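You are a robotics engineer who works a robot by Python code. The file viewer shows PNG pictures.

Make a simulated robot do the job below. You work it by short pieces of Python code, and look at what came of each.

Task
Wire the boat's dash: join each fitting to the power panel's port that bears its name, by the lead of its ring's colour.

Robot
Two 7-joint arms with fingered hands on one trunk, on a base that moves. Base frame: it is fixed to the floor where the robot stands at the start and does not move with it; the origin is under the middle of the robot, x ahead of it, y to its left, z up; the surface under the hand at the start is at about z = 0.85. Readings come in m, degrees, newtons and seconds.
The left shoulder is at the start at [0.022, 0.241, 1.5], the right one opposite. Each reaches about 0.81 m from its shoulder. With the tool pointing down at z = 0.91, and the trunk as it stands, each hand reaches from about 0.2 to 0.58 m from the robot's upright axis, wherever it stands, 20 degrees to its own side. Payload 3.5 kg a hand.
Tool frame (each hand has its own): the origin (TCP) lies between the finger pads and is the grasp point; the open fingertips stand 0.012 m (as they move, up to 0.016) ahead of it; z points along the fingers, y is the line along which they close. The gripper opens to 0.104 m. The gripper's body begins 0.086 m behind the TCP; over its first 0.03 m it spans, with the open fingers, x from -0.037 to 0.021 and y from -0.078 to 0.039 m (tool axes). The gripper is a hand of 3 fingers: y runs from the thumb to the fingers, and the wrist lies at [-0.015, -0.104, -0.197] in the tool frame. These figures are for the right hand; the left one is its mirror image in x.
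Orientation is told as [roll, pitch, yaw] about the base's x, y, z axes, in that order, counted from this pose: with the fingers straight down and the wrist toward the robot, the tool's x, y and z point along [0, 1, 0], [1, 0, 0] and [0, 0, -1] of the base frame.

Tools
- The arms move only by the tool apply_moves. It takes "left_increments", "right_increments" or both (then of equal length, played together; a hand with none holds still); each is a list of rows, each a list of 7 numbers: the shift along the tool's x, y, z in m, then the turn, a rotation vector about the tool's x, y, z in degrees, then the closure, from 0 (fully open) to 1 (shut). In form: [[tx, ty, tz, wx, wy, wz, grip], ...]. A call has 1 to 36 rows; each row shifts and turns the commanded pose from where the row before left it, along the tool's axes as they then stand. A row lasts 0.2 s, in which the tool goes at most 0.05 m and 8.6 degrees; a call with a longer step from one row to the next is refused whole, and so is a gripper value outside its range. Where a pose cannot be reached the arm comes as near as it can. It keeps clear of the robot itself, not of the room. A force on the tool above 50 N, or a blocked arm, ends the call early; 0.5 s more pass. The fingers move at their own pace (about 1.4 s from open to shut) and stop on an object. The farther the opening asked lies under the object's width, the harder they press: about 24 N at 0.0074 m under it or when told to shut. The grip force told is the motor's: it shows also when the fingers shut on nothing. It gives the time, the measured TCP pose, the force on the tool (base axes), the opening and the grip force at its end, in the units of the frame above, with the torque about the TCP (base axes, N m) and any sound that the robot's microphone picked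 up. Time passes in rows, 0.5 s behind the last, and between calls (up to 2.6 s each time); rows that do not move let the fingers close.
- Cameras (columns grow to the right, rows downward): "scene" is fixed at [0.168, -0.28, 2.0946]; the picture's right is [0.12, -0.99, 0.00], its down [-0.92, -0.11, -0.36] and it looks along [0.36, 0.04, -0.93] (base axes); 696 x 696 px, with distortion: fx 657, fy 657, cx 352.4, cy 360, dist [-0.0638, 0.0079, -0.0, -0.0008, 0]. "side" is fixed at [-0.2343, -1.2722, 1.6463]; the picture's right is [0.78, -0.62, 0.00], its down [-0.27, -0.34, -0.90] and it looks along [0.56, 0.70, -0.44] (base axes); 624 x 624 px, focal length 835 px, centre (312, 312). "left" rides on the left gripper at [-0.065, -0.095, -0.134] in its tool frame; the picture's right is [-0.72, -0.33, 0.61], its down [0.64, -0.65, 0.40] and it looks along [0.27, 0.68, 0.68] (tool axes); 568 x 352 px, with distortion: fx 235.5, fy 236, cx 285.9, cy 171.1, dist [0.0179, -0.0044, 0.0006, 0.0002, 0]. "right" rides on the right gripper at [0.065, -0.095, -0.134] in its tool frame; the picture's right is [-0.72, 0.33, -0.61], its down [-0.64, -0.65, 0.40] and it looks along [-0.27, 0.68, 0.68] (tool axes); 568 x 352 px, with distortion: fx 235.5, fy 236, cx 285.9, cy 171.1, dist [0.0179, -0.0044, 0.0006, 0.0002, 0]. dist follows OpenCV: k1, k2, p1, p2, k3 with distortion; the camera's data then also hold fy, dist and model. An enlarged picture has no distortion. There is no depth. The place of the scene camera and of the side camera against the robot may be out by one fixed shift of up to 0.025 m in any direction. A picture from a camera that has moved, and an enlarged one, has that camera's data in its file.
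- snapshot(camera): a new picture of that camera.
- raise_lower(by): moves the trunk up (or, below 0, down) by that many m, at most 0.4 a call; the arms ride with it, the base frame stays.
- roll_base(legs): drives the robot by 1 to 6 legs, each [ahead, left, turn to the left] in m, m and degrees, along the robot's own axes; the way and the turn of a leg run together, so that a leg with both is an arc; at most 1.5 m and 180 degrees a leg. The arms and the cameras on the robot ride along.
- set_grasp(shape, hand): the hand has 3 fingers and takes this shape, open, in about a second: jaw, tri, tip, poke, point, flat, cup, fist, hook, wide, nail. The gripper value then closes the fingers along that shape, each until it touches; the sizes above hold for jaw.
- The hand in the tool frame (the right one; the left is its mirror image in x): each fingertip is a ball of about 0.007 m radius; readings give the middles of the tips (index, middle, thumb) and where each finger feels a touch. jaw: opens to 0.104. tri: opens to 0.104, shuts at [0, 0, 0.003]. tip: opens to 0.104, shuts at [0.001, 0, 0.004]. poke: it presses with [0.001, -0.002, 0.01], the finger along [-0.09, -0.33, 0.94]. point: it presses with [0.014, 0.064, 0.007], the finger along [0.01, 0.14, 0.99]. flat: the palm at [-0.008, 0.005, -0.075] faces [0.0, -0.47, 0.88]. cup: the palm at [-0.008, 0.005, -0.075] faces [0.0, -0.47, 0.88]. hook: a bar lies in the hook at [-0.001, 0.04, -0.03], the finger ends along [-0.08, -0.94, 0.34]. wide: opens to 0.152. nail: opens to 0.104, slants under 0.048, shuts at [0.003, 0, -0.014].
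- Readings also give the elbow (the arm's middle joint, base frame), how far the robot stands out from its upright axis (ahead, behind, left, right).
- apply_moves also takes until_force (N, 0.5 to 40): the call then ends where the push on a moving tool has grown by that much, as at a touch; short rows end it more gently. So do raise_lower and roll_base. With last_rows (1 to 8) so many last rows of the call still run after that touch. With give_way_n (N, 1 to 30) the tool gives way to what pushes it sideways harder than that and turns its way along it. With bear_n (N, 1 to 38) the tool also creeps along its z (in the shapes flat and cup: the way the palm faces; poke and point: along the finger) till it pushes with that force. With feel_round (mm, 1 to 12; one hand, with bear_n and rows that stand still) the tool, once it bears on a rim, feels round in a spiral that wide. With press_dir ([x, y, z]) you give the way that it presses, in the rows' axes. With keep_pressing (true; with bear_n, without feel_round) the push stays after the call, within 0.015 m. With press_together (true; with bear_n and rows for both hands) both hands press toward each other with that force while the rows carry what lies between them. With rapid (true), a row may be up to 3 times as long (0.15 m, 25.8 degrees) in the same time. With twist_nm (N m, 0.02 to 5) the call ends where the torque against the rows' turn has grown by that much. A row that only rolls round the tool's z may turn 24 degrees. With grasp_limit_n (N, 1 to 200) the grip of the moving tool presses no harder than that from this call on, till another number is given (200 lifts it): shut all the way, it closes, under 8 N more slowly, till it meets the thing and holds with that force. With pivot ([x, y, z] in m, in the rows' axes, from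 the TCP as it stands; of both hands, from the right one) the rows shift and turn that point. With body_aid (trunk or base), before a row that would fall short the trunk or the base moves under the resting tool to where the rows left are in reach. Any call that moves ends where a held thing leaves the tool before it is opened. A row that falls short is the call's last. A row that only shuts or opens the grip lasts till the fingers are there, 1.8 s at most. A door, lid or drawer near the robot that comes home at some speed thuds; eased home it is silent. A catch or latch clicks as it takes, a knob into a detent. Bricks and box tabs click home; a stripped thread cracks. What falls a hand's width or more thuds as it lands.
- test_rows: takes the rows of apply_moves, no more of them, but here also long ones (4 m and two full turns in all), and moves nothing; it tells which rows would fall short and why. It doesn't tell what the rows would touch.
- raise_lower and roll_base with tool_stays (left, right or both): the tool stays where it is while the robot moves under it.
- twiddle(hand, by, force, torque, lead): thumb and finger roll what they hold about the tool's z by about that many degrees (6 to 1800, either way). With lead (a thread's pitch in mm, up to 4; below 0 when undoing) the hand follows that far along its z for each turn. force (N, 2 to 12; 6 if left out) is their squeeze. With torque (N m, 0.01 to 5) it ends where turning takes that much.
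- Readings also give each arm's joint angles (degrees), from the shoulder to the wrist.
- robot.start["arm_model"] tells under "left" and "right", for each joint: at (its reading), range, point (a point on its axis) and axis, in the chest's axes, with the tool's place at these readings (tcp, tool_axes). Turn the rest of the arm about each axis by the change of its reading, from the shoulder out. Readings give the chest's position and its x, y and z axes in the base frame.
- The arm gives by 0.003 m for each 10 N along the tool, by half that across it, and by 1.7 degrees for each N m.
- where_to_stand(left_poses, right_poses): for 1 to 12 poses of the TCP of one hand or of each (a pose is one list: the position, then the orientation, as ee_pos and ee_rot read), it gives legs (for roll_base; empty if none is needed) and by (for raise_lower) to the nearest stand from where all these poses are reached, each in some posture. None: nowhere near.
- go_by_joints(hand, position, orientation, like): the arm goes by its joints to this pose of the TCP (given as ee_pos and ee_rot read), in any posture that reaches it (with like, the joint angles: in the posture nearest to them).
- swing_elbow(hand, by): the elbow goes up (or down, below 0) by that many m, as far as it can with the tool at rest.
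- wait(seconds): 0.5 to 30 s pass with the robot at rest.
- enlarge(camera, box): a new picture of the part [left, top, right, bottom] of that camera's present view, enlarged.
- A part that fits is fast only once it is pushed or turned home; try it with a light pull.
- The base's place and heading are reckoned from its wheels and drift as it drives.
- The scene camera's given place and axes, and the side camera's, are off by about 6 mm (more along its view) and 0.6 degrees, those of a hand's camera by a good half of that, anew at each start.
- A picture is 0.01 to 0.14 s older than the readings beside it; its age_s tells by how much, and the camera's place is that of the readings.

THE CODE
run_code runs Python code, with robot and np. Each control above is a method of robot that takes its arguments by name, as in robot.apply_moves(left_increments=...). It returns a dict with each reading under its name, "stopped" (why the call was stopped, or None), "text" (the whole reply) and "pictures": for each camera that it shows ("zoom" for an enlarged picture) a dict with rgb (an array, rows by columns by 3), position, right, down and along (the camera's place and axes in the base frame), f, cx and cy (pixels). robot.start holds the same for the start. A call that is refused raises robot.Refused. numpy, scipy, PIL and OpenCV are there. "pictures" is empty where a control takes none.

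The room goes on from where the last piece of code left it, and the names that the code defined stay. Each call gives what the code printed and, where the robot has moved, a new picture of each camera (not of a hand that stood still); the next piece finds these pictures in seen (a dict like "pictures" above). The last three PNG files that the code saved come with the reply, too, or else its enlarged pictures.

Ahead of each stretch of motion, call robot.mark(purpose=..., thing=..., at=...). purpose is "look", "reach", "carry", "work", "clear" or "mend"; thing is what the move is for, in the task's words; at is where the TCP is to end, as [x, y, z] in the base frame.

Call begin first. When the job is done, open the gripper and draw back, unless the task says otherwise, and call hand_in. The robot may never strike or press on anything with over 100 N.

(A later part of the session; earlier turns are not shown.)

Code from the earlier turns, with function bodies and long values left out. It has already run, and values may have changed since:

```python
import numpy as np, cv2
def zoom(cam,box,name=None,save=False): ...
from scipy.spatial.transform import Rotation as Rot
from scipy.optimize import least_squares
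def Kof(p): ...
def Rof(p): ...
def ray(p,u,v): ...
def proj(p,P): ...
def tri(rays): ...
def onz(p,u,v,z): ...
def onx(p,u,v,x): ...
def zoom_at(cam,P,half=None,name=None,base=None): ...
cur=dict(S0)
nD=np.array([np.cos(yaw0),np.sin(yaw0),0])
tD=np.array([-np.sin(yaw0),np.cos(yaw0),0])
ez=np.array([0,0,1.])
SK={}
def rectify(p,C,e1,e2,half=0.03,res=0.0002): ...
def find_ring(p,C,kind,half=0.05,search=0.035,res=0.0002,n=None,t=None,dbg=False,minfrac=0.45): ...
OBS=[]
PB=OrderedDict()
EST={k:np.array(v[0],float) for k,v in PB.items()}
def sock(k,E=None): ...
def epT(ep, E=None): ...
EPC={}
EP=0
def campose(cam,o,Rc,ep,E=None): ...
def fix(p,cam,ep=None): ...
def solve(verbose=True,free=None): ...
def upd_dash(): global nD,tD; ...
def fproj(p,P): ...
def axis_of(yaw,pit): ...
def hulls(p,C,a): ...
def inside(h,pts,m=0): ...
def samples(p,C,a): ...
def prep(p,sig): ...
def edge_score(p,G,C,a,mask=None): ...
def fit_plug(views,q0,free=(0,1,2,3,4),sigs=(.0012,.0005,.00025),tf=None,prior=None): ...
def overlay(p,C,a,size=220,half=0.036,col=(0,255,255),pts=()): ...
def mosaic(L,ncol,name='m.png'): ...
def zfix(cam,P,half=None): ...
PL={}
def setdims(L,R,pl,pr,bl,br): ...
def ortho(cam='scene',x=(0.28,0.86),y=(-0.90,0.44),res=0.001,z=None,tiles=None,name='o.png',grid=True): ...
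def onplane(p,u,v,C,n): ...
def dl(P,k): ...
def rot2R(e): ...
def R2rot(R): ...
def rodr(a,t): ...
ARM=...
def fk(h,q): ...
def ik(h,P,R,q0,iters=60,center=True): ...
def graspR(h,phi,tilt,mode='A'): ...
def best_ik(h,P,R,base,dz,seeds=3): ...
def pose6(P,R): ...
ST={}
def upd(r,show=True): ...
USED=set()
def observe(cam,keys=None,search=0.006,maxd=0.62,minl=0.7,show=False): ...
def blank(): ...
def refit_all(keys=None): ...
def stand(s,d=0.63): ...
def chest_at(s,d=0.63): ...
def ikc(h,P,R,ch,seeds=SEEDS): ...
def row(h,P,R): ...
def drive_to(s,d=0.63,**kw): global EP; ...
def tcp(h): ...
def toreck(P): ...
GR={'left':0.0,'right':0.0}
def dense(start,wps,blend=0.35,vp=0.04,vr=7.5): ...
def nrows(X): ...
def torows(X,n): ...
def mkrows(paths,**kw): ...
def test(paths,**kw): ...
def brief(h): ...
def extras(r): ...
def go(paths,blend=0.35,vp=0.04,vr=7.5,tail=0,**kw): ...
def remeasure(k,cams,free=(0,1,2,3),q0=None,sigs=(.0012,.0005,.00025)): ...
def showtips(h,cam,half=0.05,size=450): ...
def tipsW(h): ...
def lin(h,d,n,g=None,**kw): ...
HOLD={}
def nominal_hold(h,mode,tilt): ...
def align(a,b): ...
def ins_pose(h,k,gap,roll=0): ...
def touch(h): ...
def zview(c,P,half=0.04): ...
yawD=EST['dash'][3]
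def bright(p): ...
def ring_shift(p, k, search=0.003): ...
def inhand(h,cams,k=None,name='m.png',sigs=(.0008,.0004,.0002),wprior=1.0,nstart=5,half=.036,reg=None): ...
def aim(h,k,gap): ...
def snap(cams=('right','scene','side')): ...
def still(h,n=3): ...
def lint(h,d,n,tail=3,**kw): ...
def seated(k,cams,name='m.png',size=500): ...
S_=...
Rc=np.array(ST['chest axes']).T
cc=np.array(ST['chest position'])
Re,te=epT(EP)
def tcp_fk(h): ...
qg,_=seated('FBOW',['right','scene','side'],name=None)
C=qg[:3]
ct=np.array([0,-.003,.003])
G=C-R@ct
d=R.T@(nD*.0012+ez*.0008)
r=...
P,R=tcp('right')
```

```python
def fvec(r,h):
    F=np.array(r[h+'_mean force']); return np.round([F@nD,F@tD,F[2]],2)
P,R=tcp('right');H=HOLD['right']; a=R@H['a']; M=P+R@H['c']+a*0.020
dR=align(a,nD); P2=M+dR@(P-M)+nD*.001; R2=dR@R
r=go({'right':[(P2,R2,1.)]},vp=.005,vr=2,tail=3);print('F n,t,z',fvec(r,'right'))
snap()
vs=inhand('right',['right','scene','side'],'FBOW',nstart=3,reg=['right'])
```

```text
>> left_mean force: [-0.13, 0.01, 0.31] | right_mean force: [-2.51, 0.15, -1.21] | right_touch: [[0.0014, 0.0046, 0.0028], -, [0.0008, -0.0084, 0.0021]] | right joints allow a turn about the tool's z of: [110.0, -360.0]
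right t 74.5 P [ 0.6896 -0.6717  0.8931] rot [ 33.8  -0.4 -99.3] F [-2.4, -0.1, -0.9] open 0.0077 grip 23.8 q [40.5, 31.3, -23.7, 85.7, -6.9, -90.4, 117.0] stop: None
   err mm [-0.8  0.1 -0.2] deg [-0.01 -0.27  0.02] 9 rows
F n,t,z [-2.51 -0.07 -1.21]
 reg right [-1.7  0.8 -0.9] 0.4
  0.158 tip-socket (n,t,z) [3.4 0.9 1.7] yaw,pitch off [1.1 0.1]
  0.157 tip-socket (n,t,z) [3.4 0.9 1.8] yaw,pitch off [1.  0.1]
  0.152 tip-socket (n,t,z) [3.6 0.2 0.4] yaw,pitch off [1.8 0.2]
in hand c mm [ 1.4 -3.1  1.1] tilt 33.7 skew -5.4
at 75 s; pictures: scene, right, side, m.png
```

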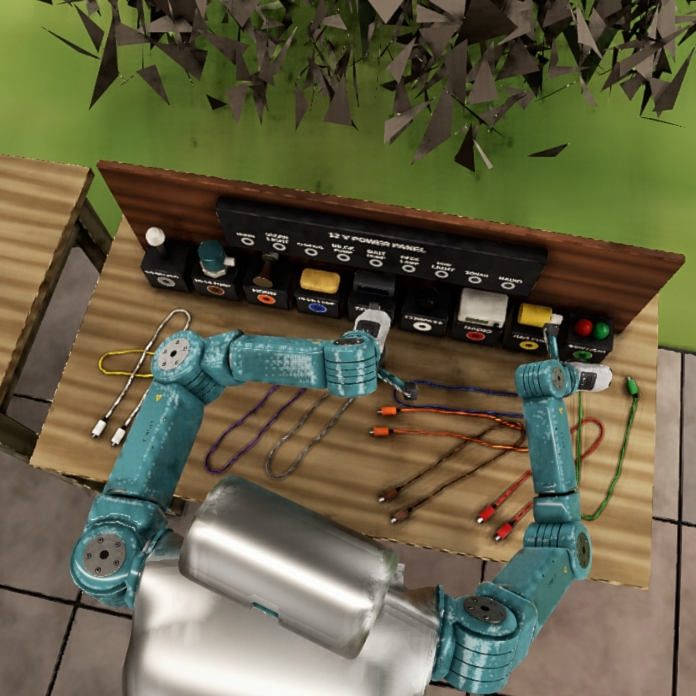

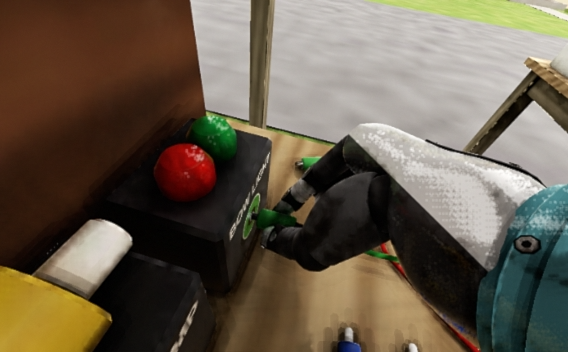

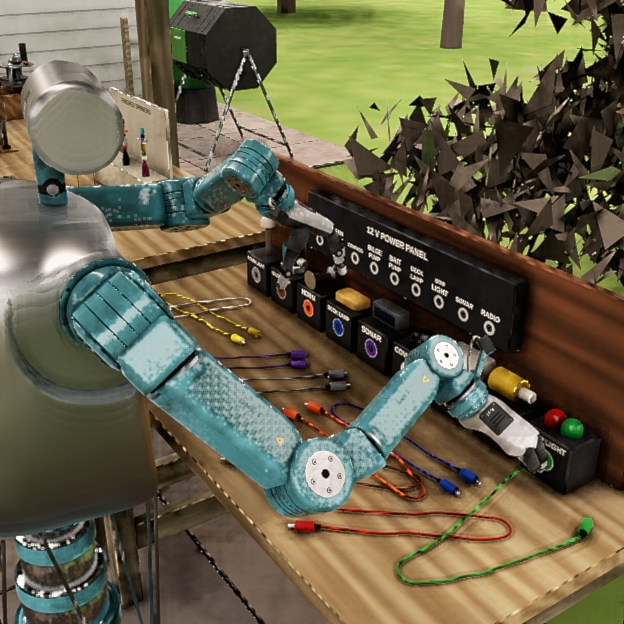

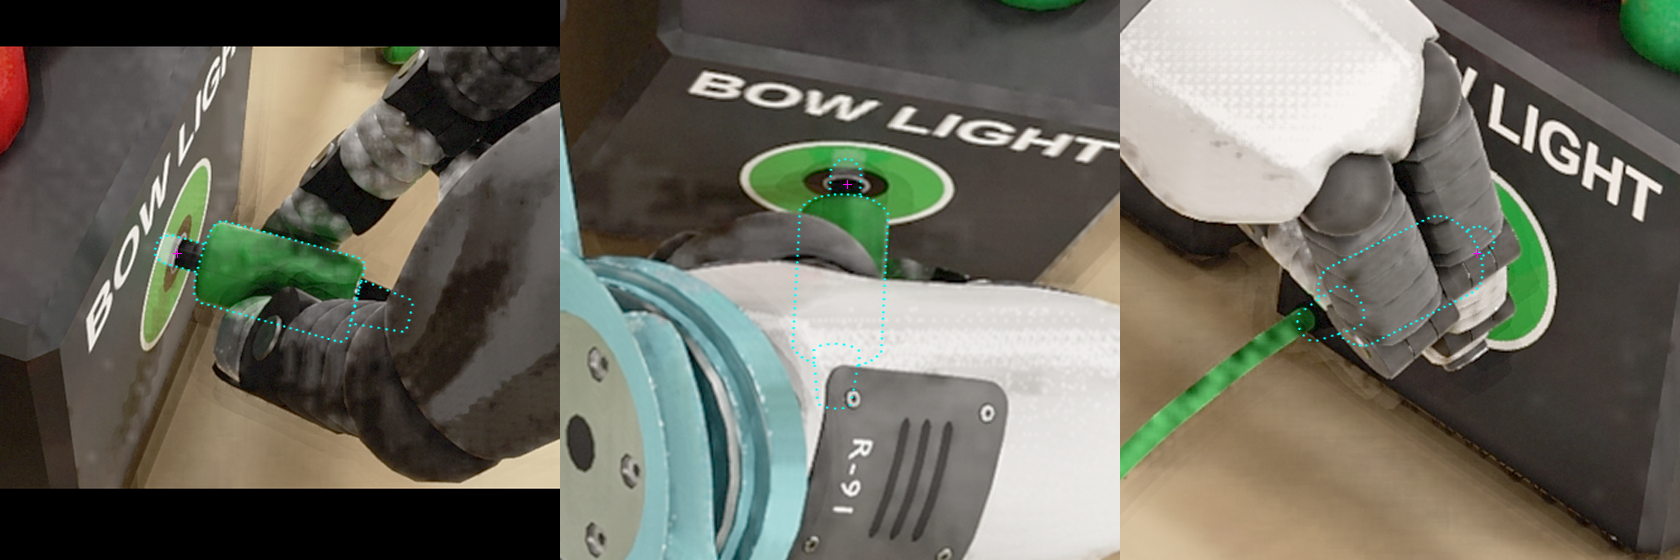

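```python
def step(h,dn,dt,dz,n=3,**kw):
    P,R=tcp(h); d=(nD*dn+tD*dt+ez*dz)*1e-3
    rows=[[*map(float,R.T@d/n),0,0,0,GR[h]]]*n+[[0,0,0,0,0,0,GR[h]]]*3
    r=upd(robot.apply_moves(**{h+'_increments':rows},**kw),False)
    P=(tcp(h)[0]+tcp_fk(h)[0])/2-SK[KCUR]
    print('F n,t,z',fvec(r,h),'T',r[h+'_torque'],'TCP',np.round(np.array([P@nD,P@tD,P[2]])*1000,1),'rot',ST[h+'_ee_rot'],'grip',ST[h+'_grip_force'],r.get(h+'_touch'),r['stopped'],[l for l in r['text'].split('\n') if 'sound' in l or 'hear' in l or 'click' in l])
    return r
KCUR='FBOW'
r=step('right',4,0.8,0)
snap()
vs=inhand('right',['right','scene','side'],'FBOW',nstart=2,reg=['right'])
```

```text
F n,t,z [-7.62 -0.96 -0.69] T [-0.01, -0.01, -0.04] TCP [-19.5  -3.2   1.8] rot [33.7, -0.6, -99.5] grip 24.1 [[0.0001, 0.0059, 0.0034], None, [-0.0002, -0.0093, 0.0014]] None []
 reg right [-0.9  0.6 -0.7] 0.38
  0.166 tip-socket (n,t,z) [3.7 0.5 0.8] yaw,pitch off [ 2.3 -0.9]
  0.150 tip-socket (n,t,z) [4.2 1.4 2.4] yaw,pitch off [5.8 5.1]
in hand c mm [-0.  -3.1  0.6] tilt 34.5 skew -6.9
at 77 s; pictures: scene, side, m.png
```

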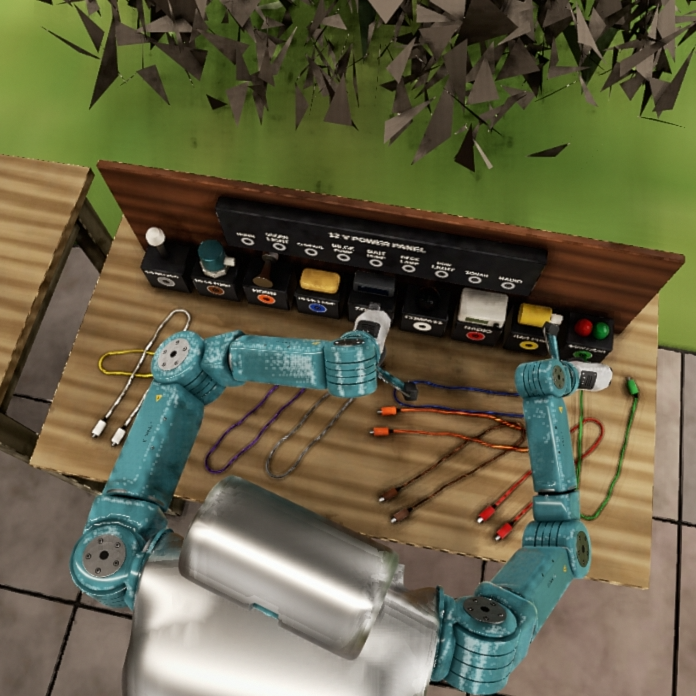

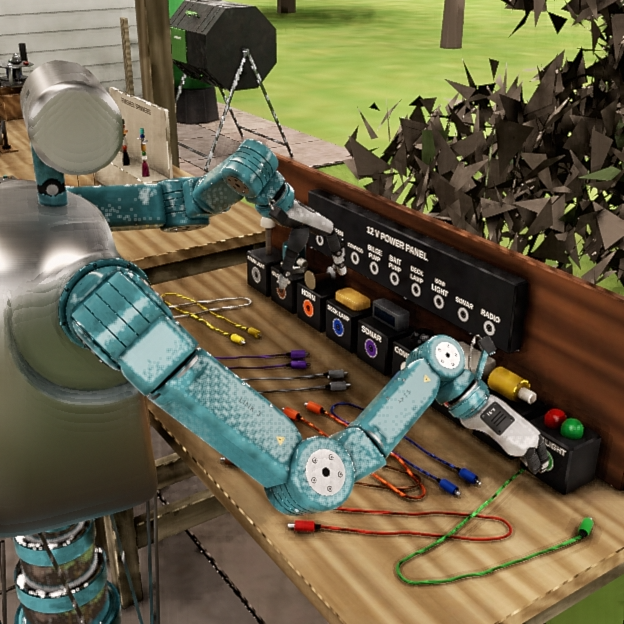

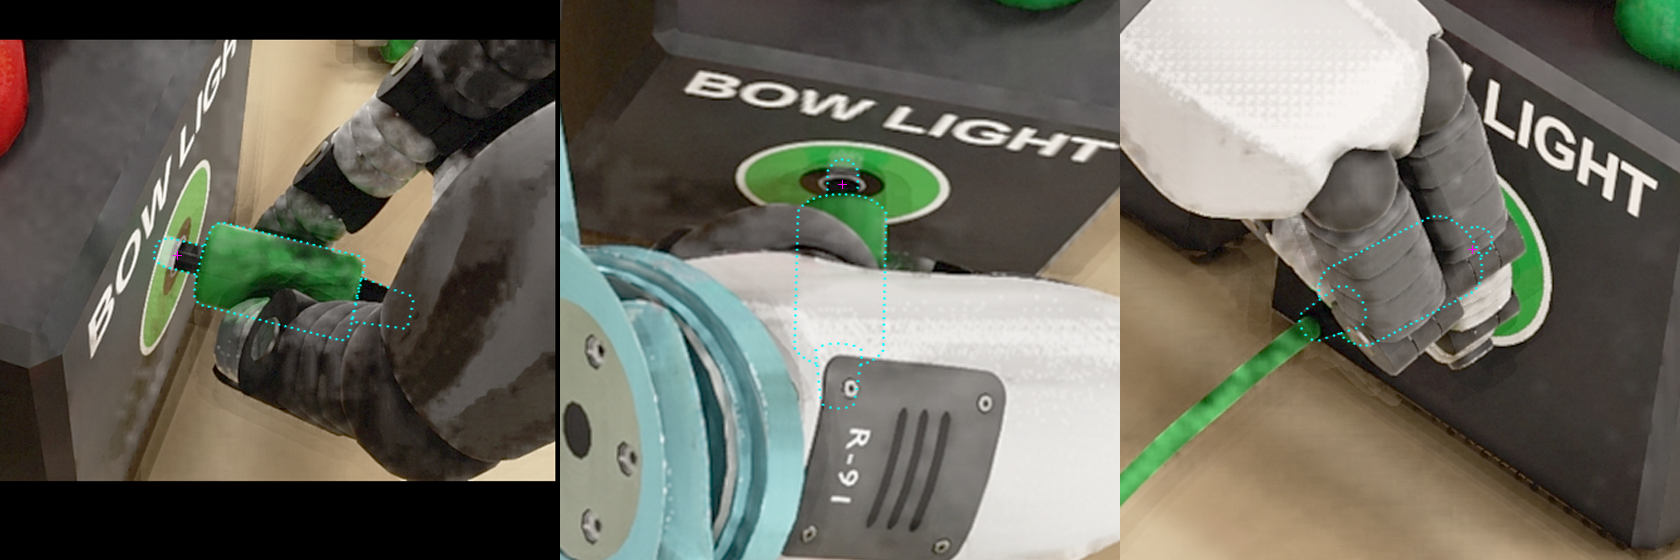

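```python
def step(h,dn,dt,dz,dyaw=0,dpit=0,n=3,**kw):
    P,R=tcp(h); d=(nD*dn+tD*dt+ez*dz)*1e-3; w=ez*dyaw-tD*dpit
    rows=[[*map(float,R.T@d/n),*map(float,R.T@w/n),GR[h]]]*n+[[0,0,0,0,0,0,GR[h]]]*3
    r=upd(robot.apply_moves(**{h+'_increments':rows},**kw),False)
    P=(tcp(h)[0]+tcp_fk(h)[0])/2-SK[KCUR]
    print('F n,t,z',fvec(r,h),'T',r[h+'_torque'],'TCP',np.round(np.array([P@nD,P@tD,P[2]])*1000,1),'rot',ST[h+'_ee_rot'],'grip',ST[h+'_grip_force'],r.get(h+'_touch'),r['stopped'],[l for l in r['text'].split('\n') if 'sound' in l or 'hear' in l or 'click' in l])
    return r
r=step('right',3,0.3,0,dyaw=-4)
snap()
vs=inhand('right',['right','scene','side'],'FBOW',nstart=2,reg=['right'])
```

```text
F n,t,z [-10.8   -0.2   -0.59] T [0.01, 0.02, 0.02] TCP [-18.4  -2.8   1.4] rot [33.3, -0.5, -103.3] grip 23.6 [[0.0008, 0.0058, 0.0032], None, [-0.0006, -0.0091, 0.0024]] None []
 reg right [-1.   0.3 -0.3] 0.28
  0.138 tip-socket (n,t,z) [4.9 0.2 0.4] yaw,pitch off [-1.2 -2.7]
  0.123 tip-socket (n,t,z) [ 5.5 -2.1 -2.7] yaw,pitch off [0.4 0. ]
in hand c mm [-0.2 -4.   0.1] tilt 35.9 skew -7.1
at 78 s; pictures: scene, right, side, m.png
```

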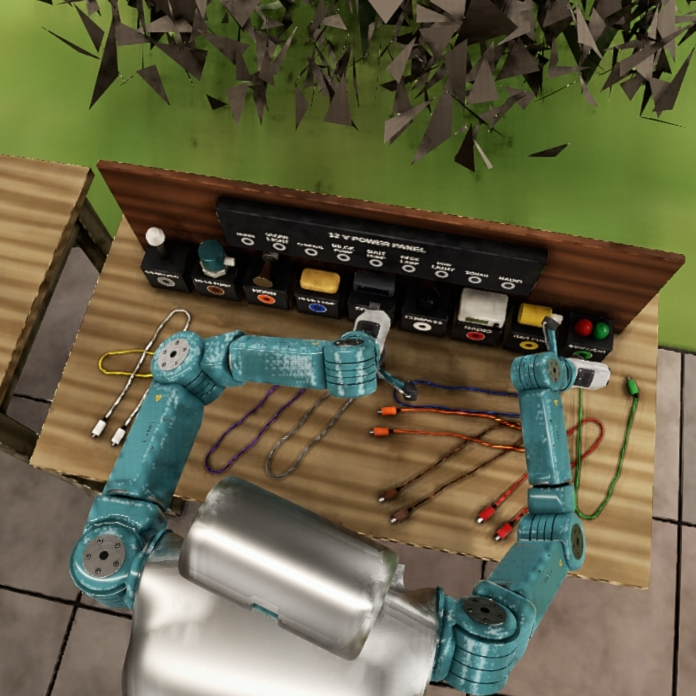

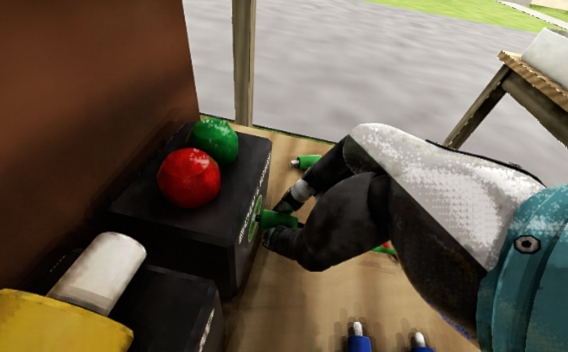

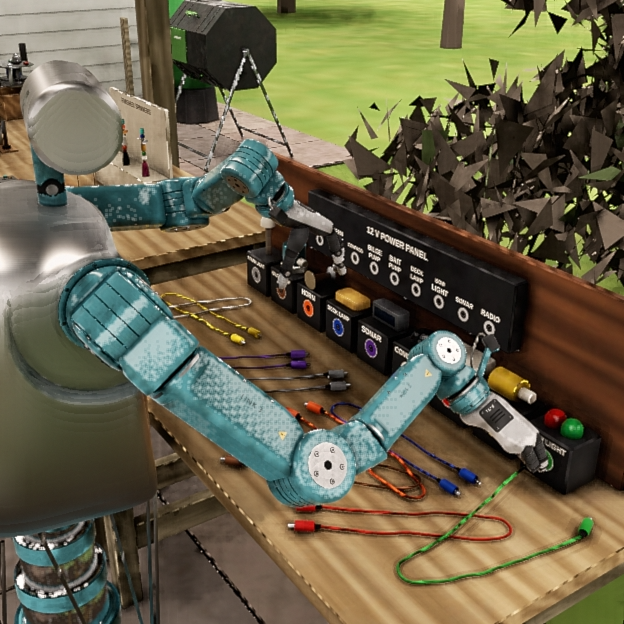

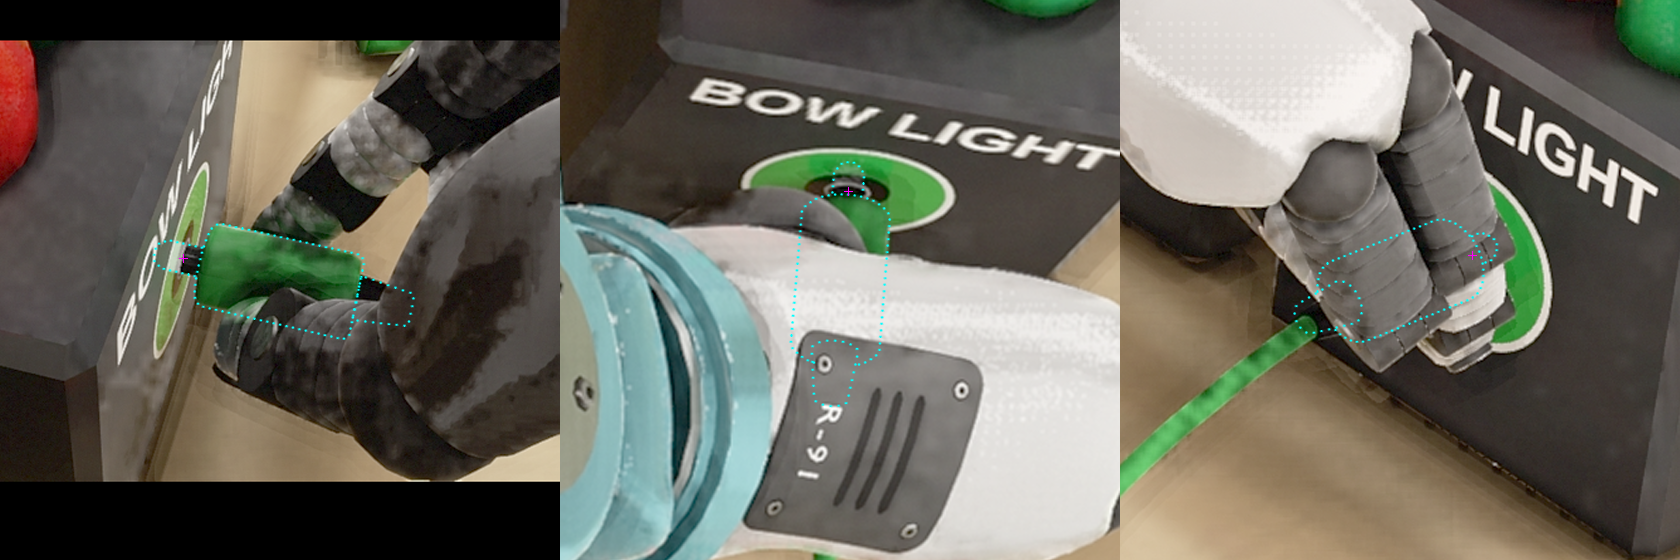

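```python
r=step('right',5,0.4,0,dyaw=-0.5)
snap()
vs=inhand('right',['right','scene','side'],'FBOW',nstart=3,reg=['right'])
```

```text
F n,t,z [-12.65  -0.74  -2.08] T [0.0, 0.02, 0.03] TCP [-14.   -1.3   2.1] rot [33.4, -0.2, -103.7] grip 24.0 [[0.0011, 0.0058, 0.0035], None, [0.0008, -0.0092, 0.0016]] None ['heard: snap']
 reg right [-1.4  0.8 -0.8] 0.22
  0.111 tip-socket (n,t,z) [8.8 1.1 2. ] yaw,pitch off [-2.5 -1.2]
  0.110 tip-socket (n,t,z) [ 8.3 -1.6 -0.3] yaw,pitch off [-10.   -6.3]
  0.102 tip-socket (n,t,z) [ 9.5 -0.2  3. ] yaw,pitch off [-7.3 -0.7]
in hand c mm [-0.1 -3.8 -0.3] tilt 34.6 skew -6.2
at 80 s; pictures: scene, right, side, m.png
```

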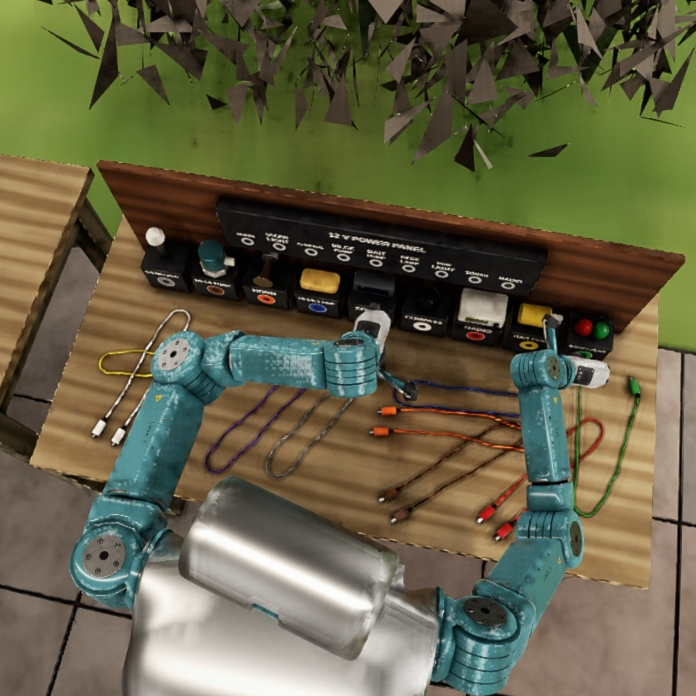

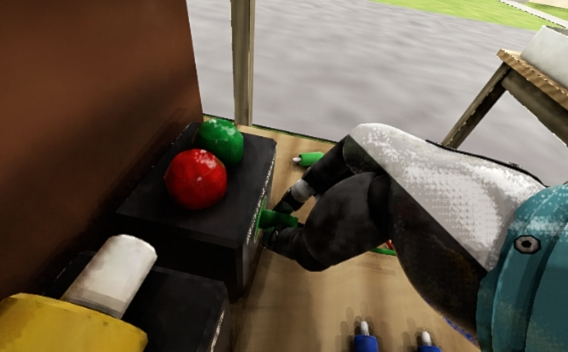

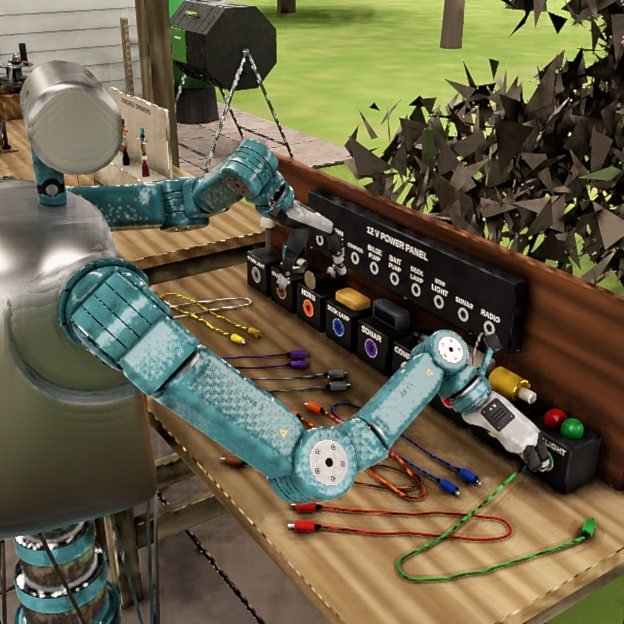

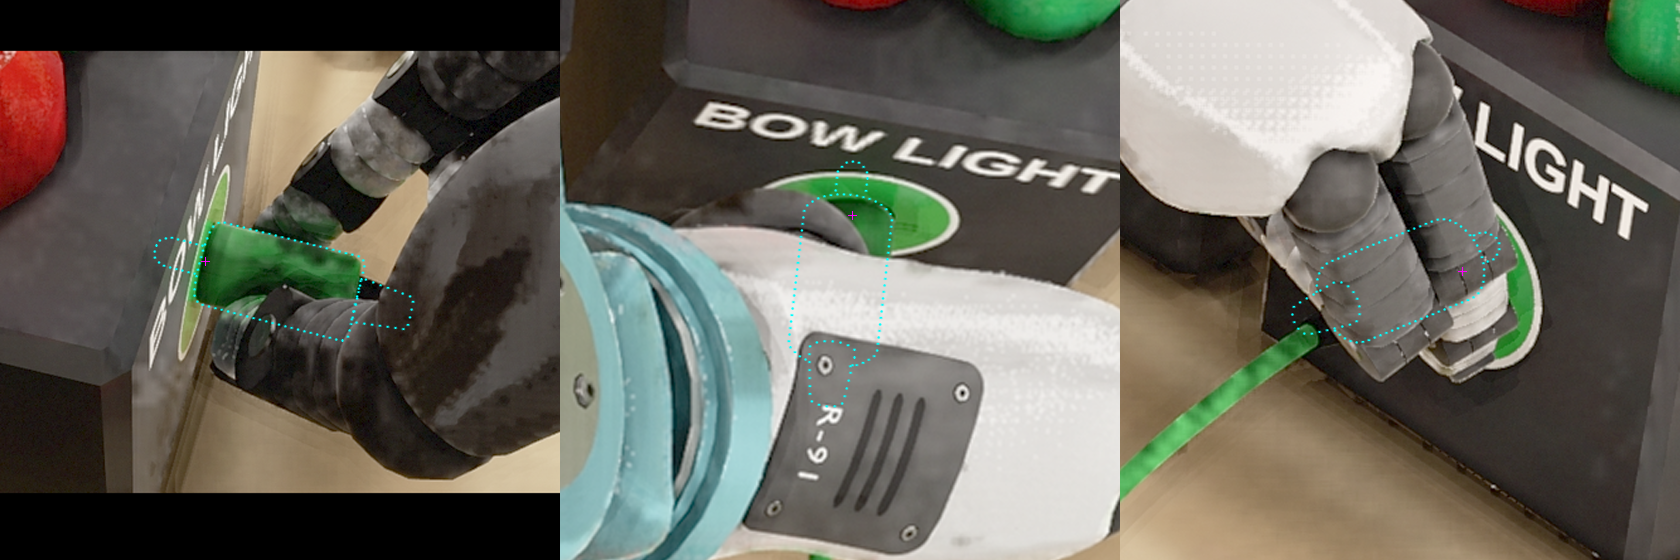

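```python
def tcp_raw(h):
    R,t=epT(EP); return R@np.array(ST[h+'_ee_pos'])+t, R@rot2R(ST[h+'_ee_rot'])
FKO={'right':np.array([-.0007,.0003,0]),'left':np.zeros(3)}
CORR={'left':np.zeros(3),'right':np.zeros(3)}
def tcp(h):
    P,R=tcp_raw(h); return P+CORR[h],R
def fuse(h,pred=None,gain=0.6):
    P,_=tcp_raw(h); F=tcp_fk(h)[0]; FKO[h]+=0.12*(P-F-FKO[h])
    m=0.5*(P+F+FKO[h])
    if pred is not None and np.linalg.norm(m-pred)<0.0025: m=pred+gain*(m-pred)
    CORR[h]=m-P
def upd(r,show=True,pred={}):
    oldp={h:(ST.get(h+'_ee_pos'),ST.get(h+'_joint angles')) for h in ARM}; olde={h:(tcp(h)[0]) for h in ARM}
    for k in [k for k in ST if k.endswith('_touch')]: del ST[k]
    ST.update({k:v for k,v in r.items() if k not in('pictures','text')})
    for h in ARM:
        if h in pred: fuse(h,pred[h])
        elif oldp[h][0]!=ST[h+'_ee_pos']: fuse(h,olde[h],.4)
    for c,p in r.get('pictures',{}).items():
        if c!='zoom': cur[c]=p
    if show: print(r['text'])
    return r
_fix0=fix
def fix(p,cam,ep=None):
    if cam in CORR and 'corr' not in p:
        p=dict(p); p['position']=np.array(p['position'],float)+CORR[cam]; p['corr']=True
    return _fix0(p,cam,ep)
def extras(r):
    ks=tuple(robot.start.keys())
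    ex=[l for l in r['text'].split('\n') if not l.split(':')[0] in ks and 'joints allow' not in l]
    if ex: print('  >>',' | '.join(ex))
def go(paths,blend=0.35,vp=0.04,vr=7.5,tail=0,pre=None,post=None,**kw):
    rows=mkrows(paths,blend=blend,vp=vp,vr=vr)
    for k in rows: rows[k]+=[[0,0,0,0,0,0,rows[k][-1][6]]]*tail
    if post:
        for k in rows: rows[k]+=post.get(k[:-11],[[0,0,0,0,0,0,rows[k][-1][6]]]*len(next(iter(post.values()))))
    n=len(next(iter(rows.values()))); m=int(np.ceil(n/36)); sz=int(np.ceil(n/m))
    for i in range(0,n,sz):
        r=robot.apply_moves(**{k:v[i:i+sz] for k,v in rows.items()},**kw)
        upd(r,False,pred={h:paths[h][-1][0] for h in paths} if not r['stopped'] else {}); extras(r)
        for h in paths: GR[h]=rows[h+'_increments'][min(n,i+sz)-1][6]
        if r['stopped']: break
    for h in paths:
        brief(h); P,R=tcp(h); print('   err mm',np.round((P-paths[h][-1][0])*1000,1),'deg',np.round(np.degrees(Rot.from_matrix(R@paths[h][-1][1].T).as_rotvec()),2),n,'rows; elbow',ST[h+'_elbow'])
    return r
FKO['left']=tcp_raw('left')[0]-tcp_fk('left')[0]; print(FKO)
USED.add('FBOW')
def release(h,back=0.007,g=0.72,extra=()):
    P,R=tcp(h); d=R.T@(-nD*back)
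    rows=[[*map(float,d*.6),0,0,0,1.],[*map(float,d*.4),0,0,0,1.],[0,0,0,0,0,0,g]]
    r=upd(robot.apply_moves(**{h+'_increments':rows}),False); GR[h]=g; extras(r); brief(h); return r
P,R=tcp('right')
robot.mark(purpose='clear',thing='green plug',at=toreck([0.58,-0.58,1.0]))
release('right')
P,R=tcp('right'); Rn=graspR('right',np.radians(-90),30,'A')
go({'right':[(P+ez*.035-nD*.015,R,.72),(np.array([0.58,-0.60,0.99]),Rn,.70)]},vp=.035)
upd(robot.set_grasp(shape='tip',hand='left'),False)
snap(['right','left','scene','side'])
_=seated('FBOW',['right','scene','side'])
```

```text
{'right': array([-0.0007,  0.0003,  0.    ]), 'left': array([-0.0006,  0.0009,  0.0003])}
right t 81.8 P [ 0.6939 -0.6711  0.8932] rot [  33.9   -0.2 -103.6] F [-0.3, -0.1, 0.3] open 0.0314 grip 0.0 q [42.9, 28.6, -23.9, 81.8, -9.7, -92.5, 119.3] stop: None
right t 86.1 P [ 0.5805 -0.5998  0.9906] rot [-30.   0.  -0.] F [0.0, 0.3, -0.1] open 0.0326 grip 0.0 q [52.7, 59.9, -42.7, 123.5, 30.0, -95.2, 28.0] stop: None
   err mm [0.5 0.2 0.6] deg [ 0.   -0.   -0.02] 19 rows; elbow [0.2756, -0.6957, 1.0955]
 reg right [ 1.4  1.9 -0.2] 0.39
FBOW   0.335 tip-socket (n,t,z) [9.1 0.  0.3] yaw,pitch off [-1.6 -0.4]
FBOW   0.334 tip-socket (n,t,z) [9.1 0.2 0.6] yaw,pitch off [-1.2  0.3]
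FBOW   0.334 tip-socket (n,t,z) [9.1 0.3 0.7] yaw,pitch off [-1.2  0.3]
at 87 s; pictures: scene, right, side, m.png
```

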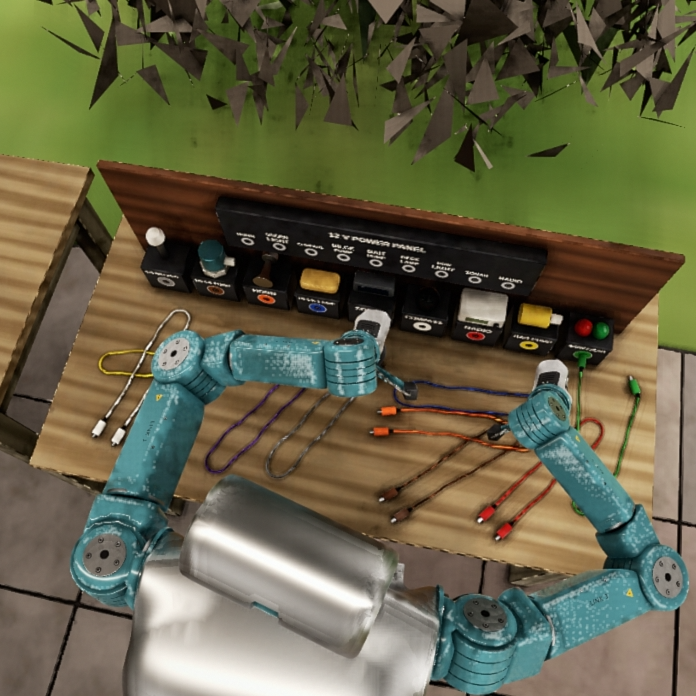

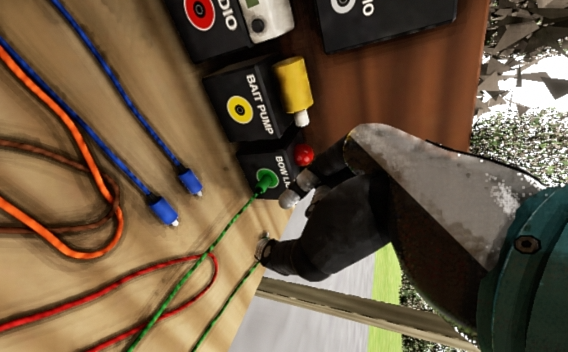

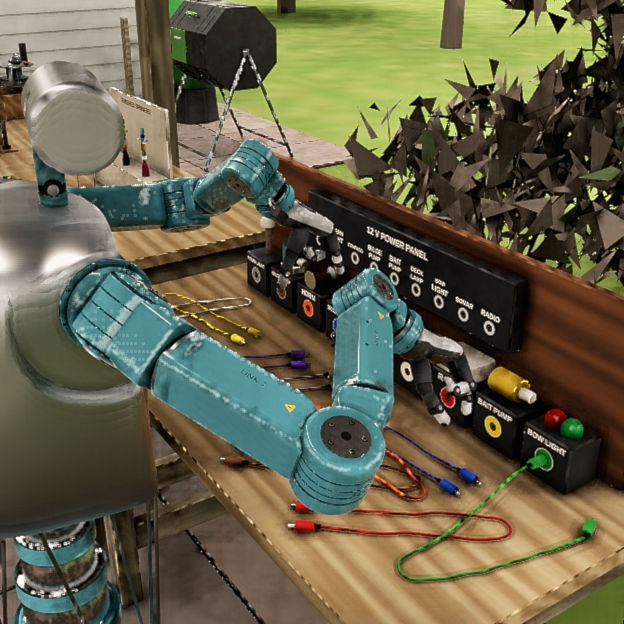

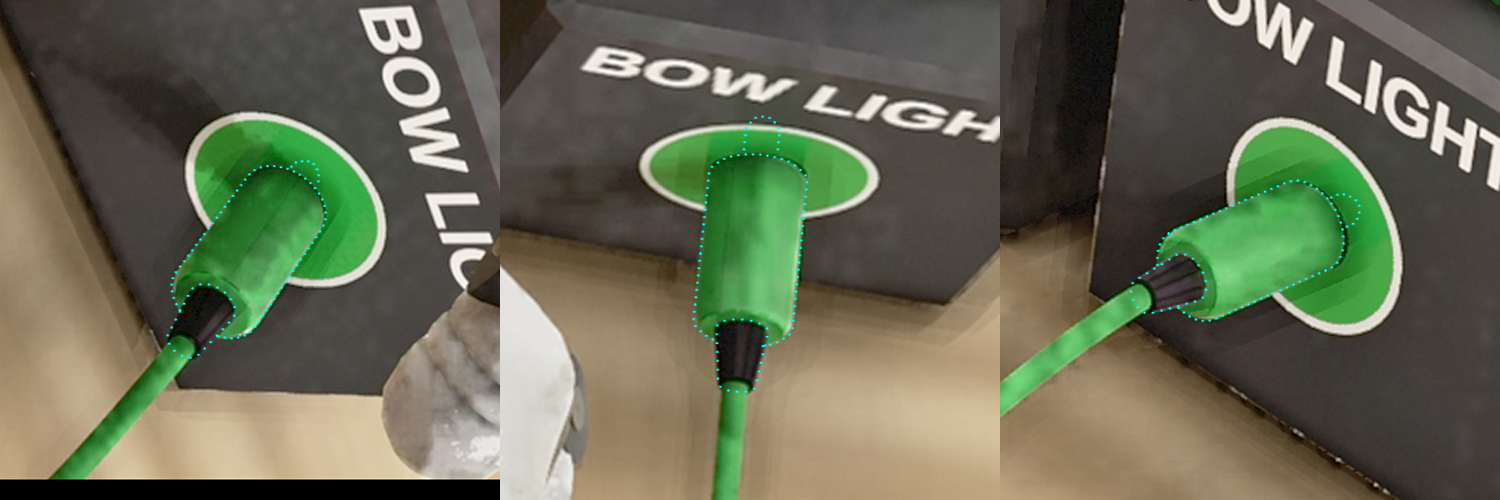

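```python
def new_epoch(sig=(.0015,.0015,.003)):
    global EP
    R,t=epT(EP); x,y,hd=ST['robot x, y, heading']; c=np.array([x,y,0.]); sh=R@c+t-c
    EP+=1; EPC[EP]=c; q0=[sh[0],sh[1],np.arctan2(R[1,0],R[0,0])]
    PB['ep%d'%EP]=(q0,list(sig)); EST['ep%d'%EP]=np.array(q0)
new_epoch()
observe('right',search=.008);observe('left',search=.008)
solve();upd_dash();yawD=EST['dash'][3]
ZP=SK['FSONAR'][2]-0.0343; print('plug z',ZP)
L=[]
for k in ['blue1','blue2']:
    q,l=remeasure(k,['right','side']);L+=l;PL[k]=q
for k in ['grey1','grey2']:
    q0=PL[k].copy();q0[2]=ZP
    q,l=remeasure(k,['left'],free=(0,1,3),q0=q0);L+=l;PL[k]=q
mosaic(L,3)
for mode,tilt in [('A',40),('B',35)]:
    C=PL['grey1'][:3];R=graspR('left',PL['grey1'][3],tilt,mode);R2=graspR('left',yawD,tilt,mode)
    test({'left':[(C+ez*.05-axis_of(PL['grey1'][3],0)*.012,R,.7),(C,R,.7),(C+ez*.06,R,1),(np.array([.58,.0,.95]),R2,1),(SK['FSTERN']-nD*.06,R2,1),(SK['FSTERN']-nD*.005,R2,1)]})
```

```text
right {'FBAIT': (-3.0, -0.4, 18.16)}
left {'FBILGE': (1.5, 1.0, 18.4), 'FDECK': (0.3, 1.4, 18.27), 'FSONAR': (-0.0, 1.6, 18.19), 'FCOMPASS': (0.2, 1.8, 18.18), 'FRADIO': (0.5, 2.0, 18.09), 'FBAIT': (1.2, 2.2, 18.09), 'PBAIT': (0.1, 1.6, 12.15), 'PDECK': (0.1, 1.6, 12.13), 'PBOW': (0.2, 1.5, 12.13), 'PSONAR': (0.4, 1.6, 12.1)}
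dash [ 749.9 -242.   892.4  -91.6] +- [1.  0.7 0.7 2.2]
geo [108.   62.   50.   -0.1 132.9] +- [0.  0.  0.2 0.1 0.1]
common [ 8.5  7.1 -0.2] +- [3.6 3.4 3.8]
scene [  0.1  -3.2  -2.6  -5.8  -2.2 -21.3] +- [3.1 3.3 3.8 1.8 1.3 2.1]
side [-1.7  2.4  0.5 -4.5 -7.4 -2.4] +- [3.2 3.2 3.8 1.2 2.1 1.6]
right [-0.7 -4.4 -3.7 -1.  -0.6 -0.2] +- [0.6 0.6 0.9 1.6 1.4 1.6]
left [ 3.4 -1.1  4.7 -4.5  5.  -4.6] +- [0.8 0.8 1.  1.8 1.3 1.5]
ep1 [-3.3  2.2 -2.5] +- [0.6 0.9 1.3]
ep2 [-4.   2.7 -3. ] +- [0.7 0.9 1.3]
[('right', 0, 4, np.float64(0.59)), ('right', 0, 2, np.float64(0.45)), ('left', 0, 6, np.float64(0.58)), ('left', 0, 2, np.float64(0.32)), ('right', 1, 2, np.float64(0.56)), ('right', 1, 1, np.float64(0.43)), ('left', 1, 3, np.float64(0.42)), ('left', 1, 7, np.float64(0.54)), ('right', 1, 1, np.float64(0.89)), ('right', 1, 1, np.float64(0.55)), ('right', 2, 1, np.float64(1.52)), ('left', 2, 10, np.float64(0.77))]
plug z 0.858114118859496
blue1 ['right', 'side'] [ 0.6253 -0.5998  0.8591] [-89.5   0. ] score 0.33 moved mm [-1.4 -2.2 -0.6]
blue2 ['right', 'side'] [ 0.5813 -0.5989  0.8589] [-89.7   0. ] score 0.31 moved mm [-1.4 -1.8 -0.9]
grey1 ['left'] [ 0.6733 -0.229   0.8581] [-34.8   0. ] score 0.28 moved mm [ 1.9 -1.3  0. ]
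grey2 ['left'] [ 0.6482 -0.2655  0.8581] [-34.7   0. ] score 0.35 moved mm [ 1.5 -1.4  0. ]
36 rows: every row is in reach | left fingertips at the last pose, as now bent (base frame): [[0.784, 0.129, 0.889], [0.767, 0.192, 0.932], [0.795, 0.245, 0.89]]
29 rows: every row is in reach | left fingertips at the last pose, as now bent (base frame): [[0.797, 0.244, 0.889], [0.756, 0.187, 0.923], [0.785, 0.128, 0.89]]
at 87 s; pictures: scene, side, m.png
```

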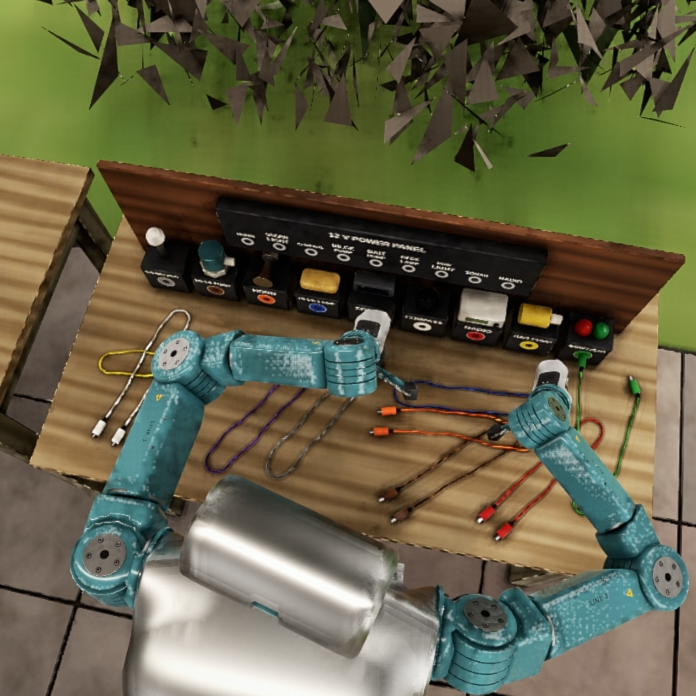

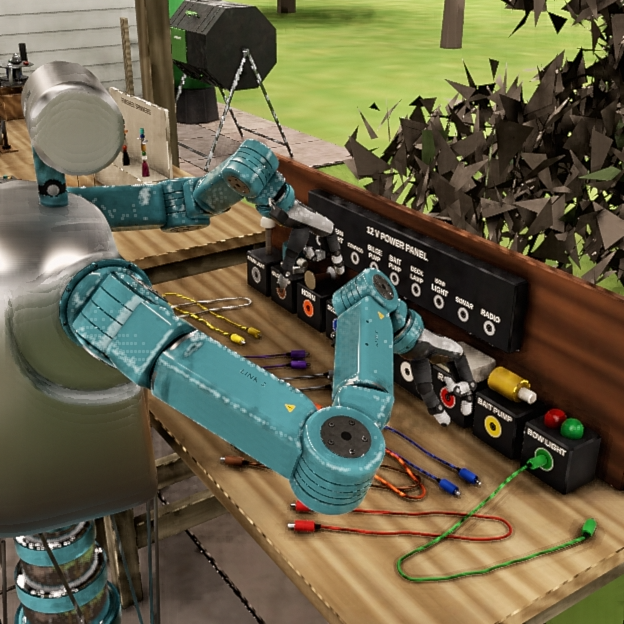

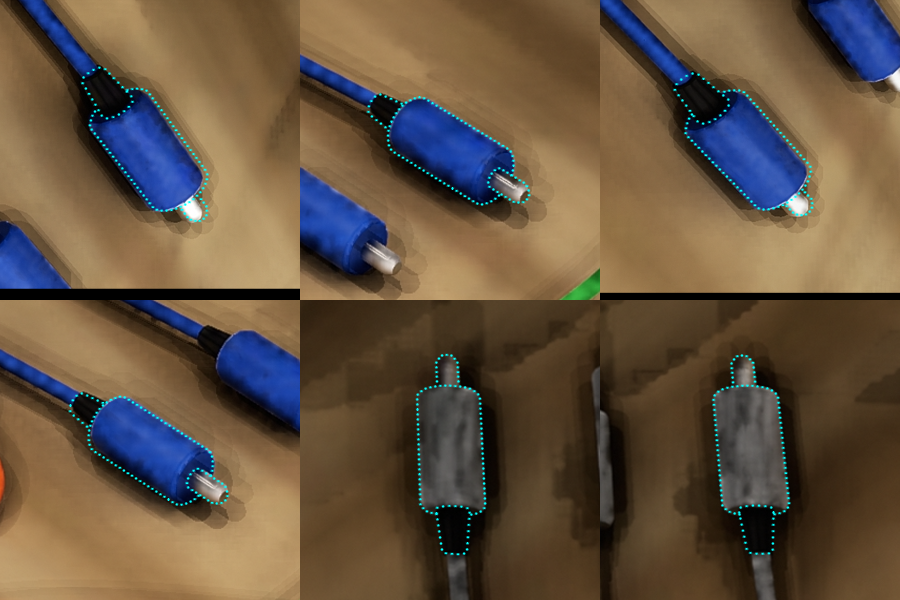

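```python
def solve(verbose=True,free=None):
    names=[k for k in PB if free is None or k in free]; sizes=[len(PB[k][0]) for k in names]
    def unpack(x):
        E=dict(EST);i=0
        for k,s in zip(names,sizes): E[k]=x[i:i+s];i+=s
        return E
    groups={}
    for ob in OBS:
        hand=ob['cam'] in('left','right')
        groups.setdefault((ob['cam'],ob['ep'],tuple(np.round(ob['o']/.01))) if hand else (ob['cam'],),[]).append(ob)
    GL=[]
    for g in groups.values():
        hand=g[0]['cam'] in('left','right'); dc=np.array([b['Rc']@b['d'] for b in g])
        e1=np.cross(dc,[0,1.,0]);e1/=np.linalg.norm(e1,axis=1,keepdims=True);e2=np.cross(dc,e1); B=np.stack([e1,e2],1)
        L=np.array([np.linalg.norm(SK[b['key']]-b['o']) for b in g]); n=len(g)
        S=np.diag(np.repeat((0.00015+0.0003*L*hand)**2,2))
        if hand:
            Jp=B.reshape(2*n,3); Jr=np.cross((dc*L[:,None])[:,None,:],B).reshape(2*n,3)
            S=S+0.0006**2*Jp@Jp.T+np.radians(.1)**2*Jr@Jr.T
        GL.append((g,B,np.linalg.inv(np.linalg.cholesky(S))))
    def res(x,split=False):
        E=unpack(x); r=[]; SKs={k:sock(k,E) for k in SK}; per=[]
        for g,B,W in GL:
            ob=g[0]; o,R=campose(ob['cam'],ob['o'],ob['Rc'],ob['ep'],E)
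            v=(np.array([SKs[b['key']] for b in g])-o)@R.T; e=np.einsum('nij,nj->ni',B,v).ravel()
            r.append(W@e); per.append('%s%d:%d:%.1f'%(ob['cam'][0],ob['ep'],len(g),np.sqrt((e**2).mean()*2)*1000))
        for k in names:
            if k.startswith('ep') and k in EPREL:
                pe=EPREL[k]; R,t=epT(pe,E); c=EPC[int(k[2:])]; sh=R@c+t-c
                r.append((E[k]-np.array([sh[0],sh[1],np.arctan2(R[1,0],R[0,0])]))/np.array(PB[k][1]))
            else: r.append((E[k]-np.array(PB[k][0]))/np.array(PB[k][1]))
        return per if split else np.concatenate(r)
    x0=np.concatenate([EST[k] for k in names])
    s=least_squares(res,x0,x_scale=np.concatenate([PB[k][1] for k in names]),loss='soft_l1',f_scale=2.5,max_nfev=15)
    EST.update(unpack(s.x))
    cov=np.linalg.inv(s.jac.T@s.jac); sd=unpack(np.sqrt(np.diag(cov)))
    if verbose:
        for k in names:
            if k in('dash','left','right','ep%d'%EP): print(k,np.round(EST[k]*1000,1),'+-',np.round(sd[k]*1000,1))
        print(' '.join(res(s.x,True)[-14:]))
EPREL={'ep1':0,'ep2':1}; PB['ep2']=(PB['ep2'][0],[.0007,.0007,.001])
def recal(verbose=True):
    global yawD,ZP
    old=EST['dash'].copy(); solve(verbose); upd_dash(); new=EST['dash']; yawD=new[3]; ZP=new[2]-0.0343
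    Rz=Rot.from_rotvec([0,0,new[3]-old[3]]).as_matrix()
    for k in PL: PL[k][:3]=new[:3]+Rz@(PL[k][:3]-old[:3]); PL[k][3]+=new[3]-old[3]
recal()
TL=40
def hoverpose(h,k,mode,tilt,up=.045):
    q=PL[k]; return q[:3]+ez*up-axis_of(q[3],0)*.012,graspR(h,q[3],tilt,mode)
P,R=hoverpose('left','grey1','A',TL)
robot.mark(purpose='reach',thing='grey lead',at=toreck(PL['grey1'][:3]))
r=go({'left':[(P,R,.70)]},tail=1)
```

```text
dash [ 748.8 -242.   891.9  -84.7] +- [1.1 1.  0.7 2.4]
right [-1.2 -4.5 -4.5 -1.1 -1.9  4.9] +- [0.9 0.9 1.1 2.3 2.  2. ]
left [ 3.3 -0.   4.  -2.2  2.6 -0.8] +- [1.  1.  1.1 2.2 1.7 1.8]
ep2 [-2.5  0.9 -0.5] +- [1.  1.2 1.8]
s0:18:0.1 s0:18:0.0 r0:17:1.0 l0:16:1.5 r0:6:1.3 l0:8:0.9 r1:3:0.8 l1:10:0.7 r1:1:0.8 r1:1:0.5 r2:1:1.0 l2:10:0.9
left t 91.3 P [ 0.6624 -0.223   0.9029] rot [  40.    -0.2 -124.4] F [-0.4, 0.4, 0.4] open 0.0304 grip 0.0 q [83.8, 31.6, -95.8, 87.9, 112.2, -30.6, -97.1] stop: None
   err mm [ 0.1 -0.2  0.4] deg [-0.16  0.11 -0.02] 20 rows; elbow [0.4812, 0.1553, 1.1335]
at 91 s; pictures: scene, left, side
```

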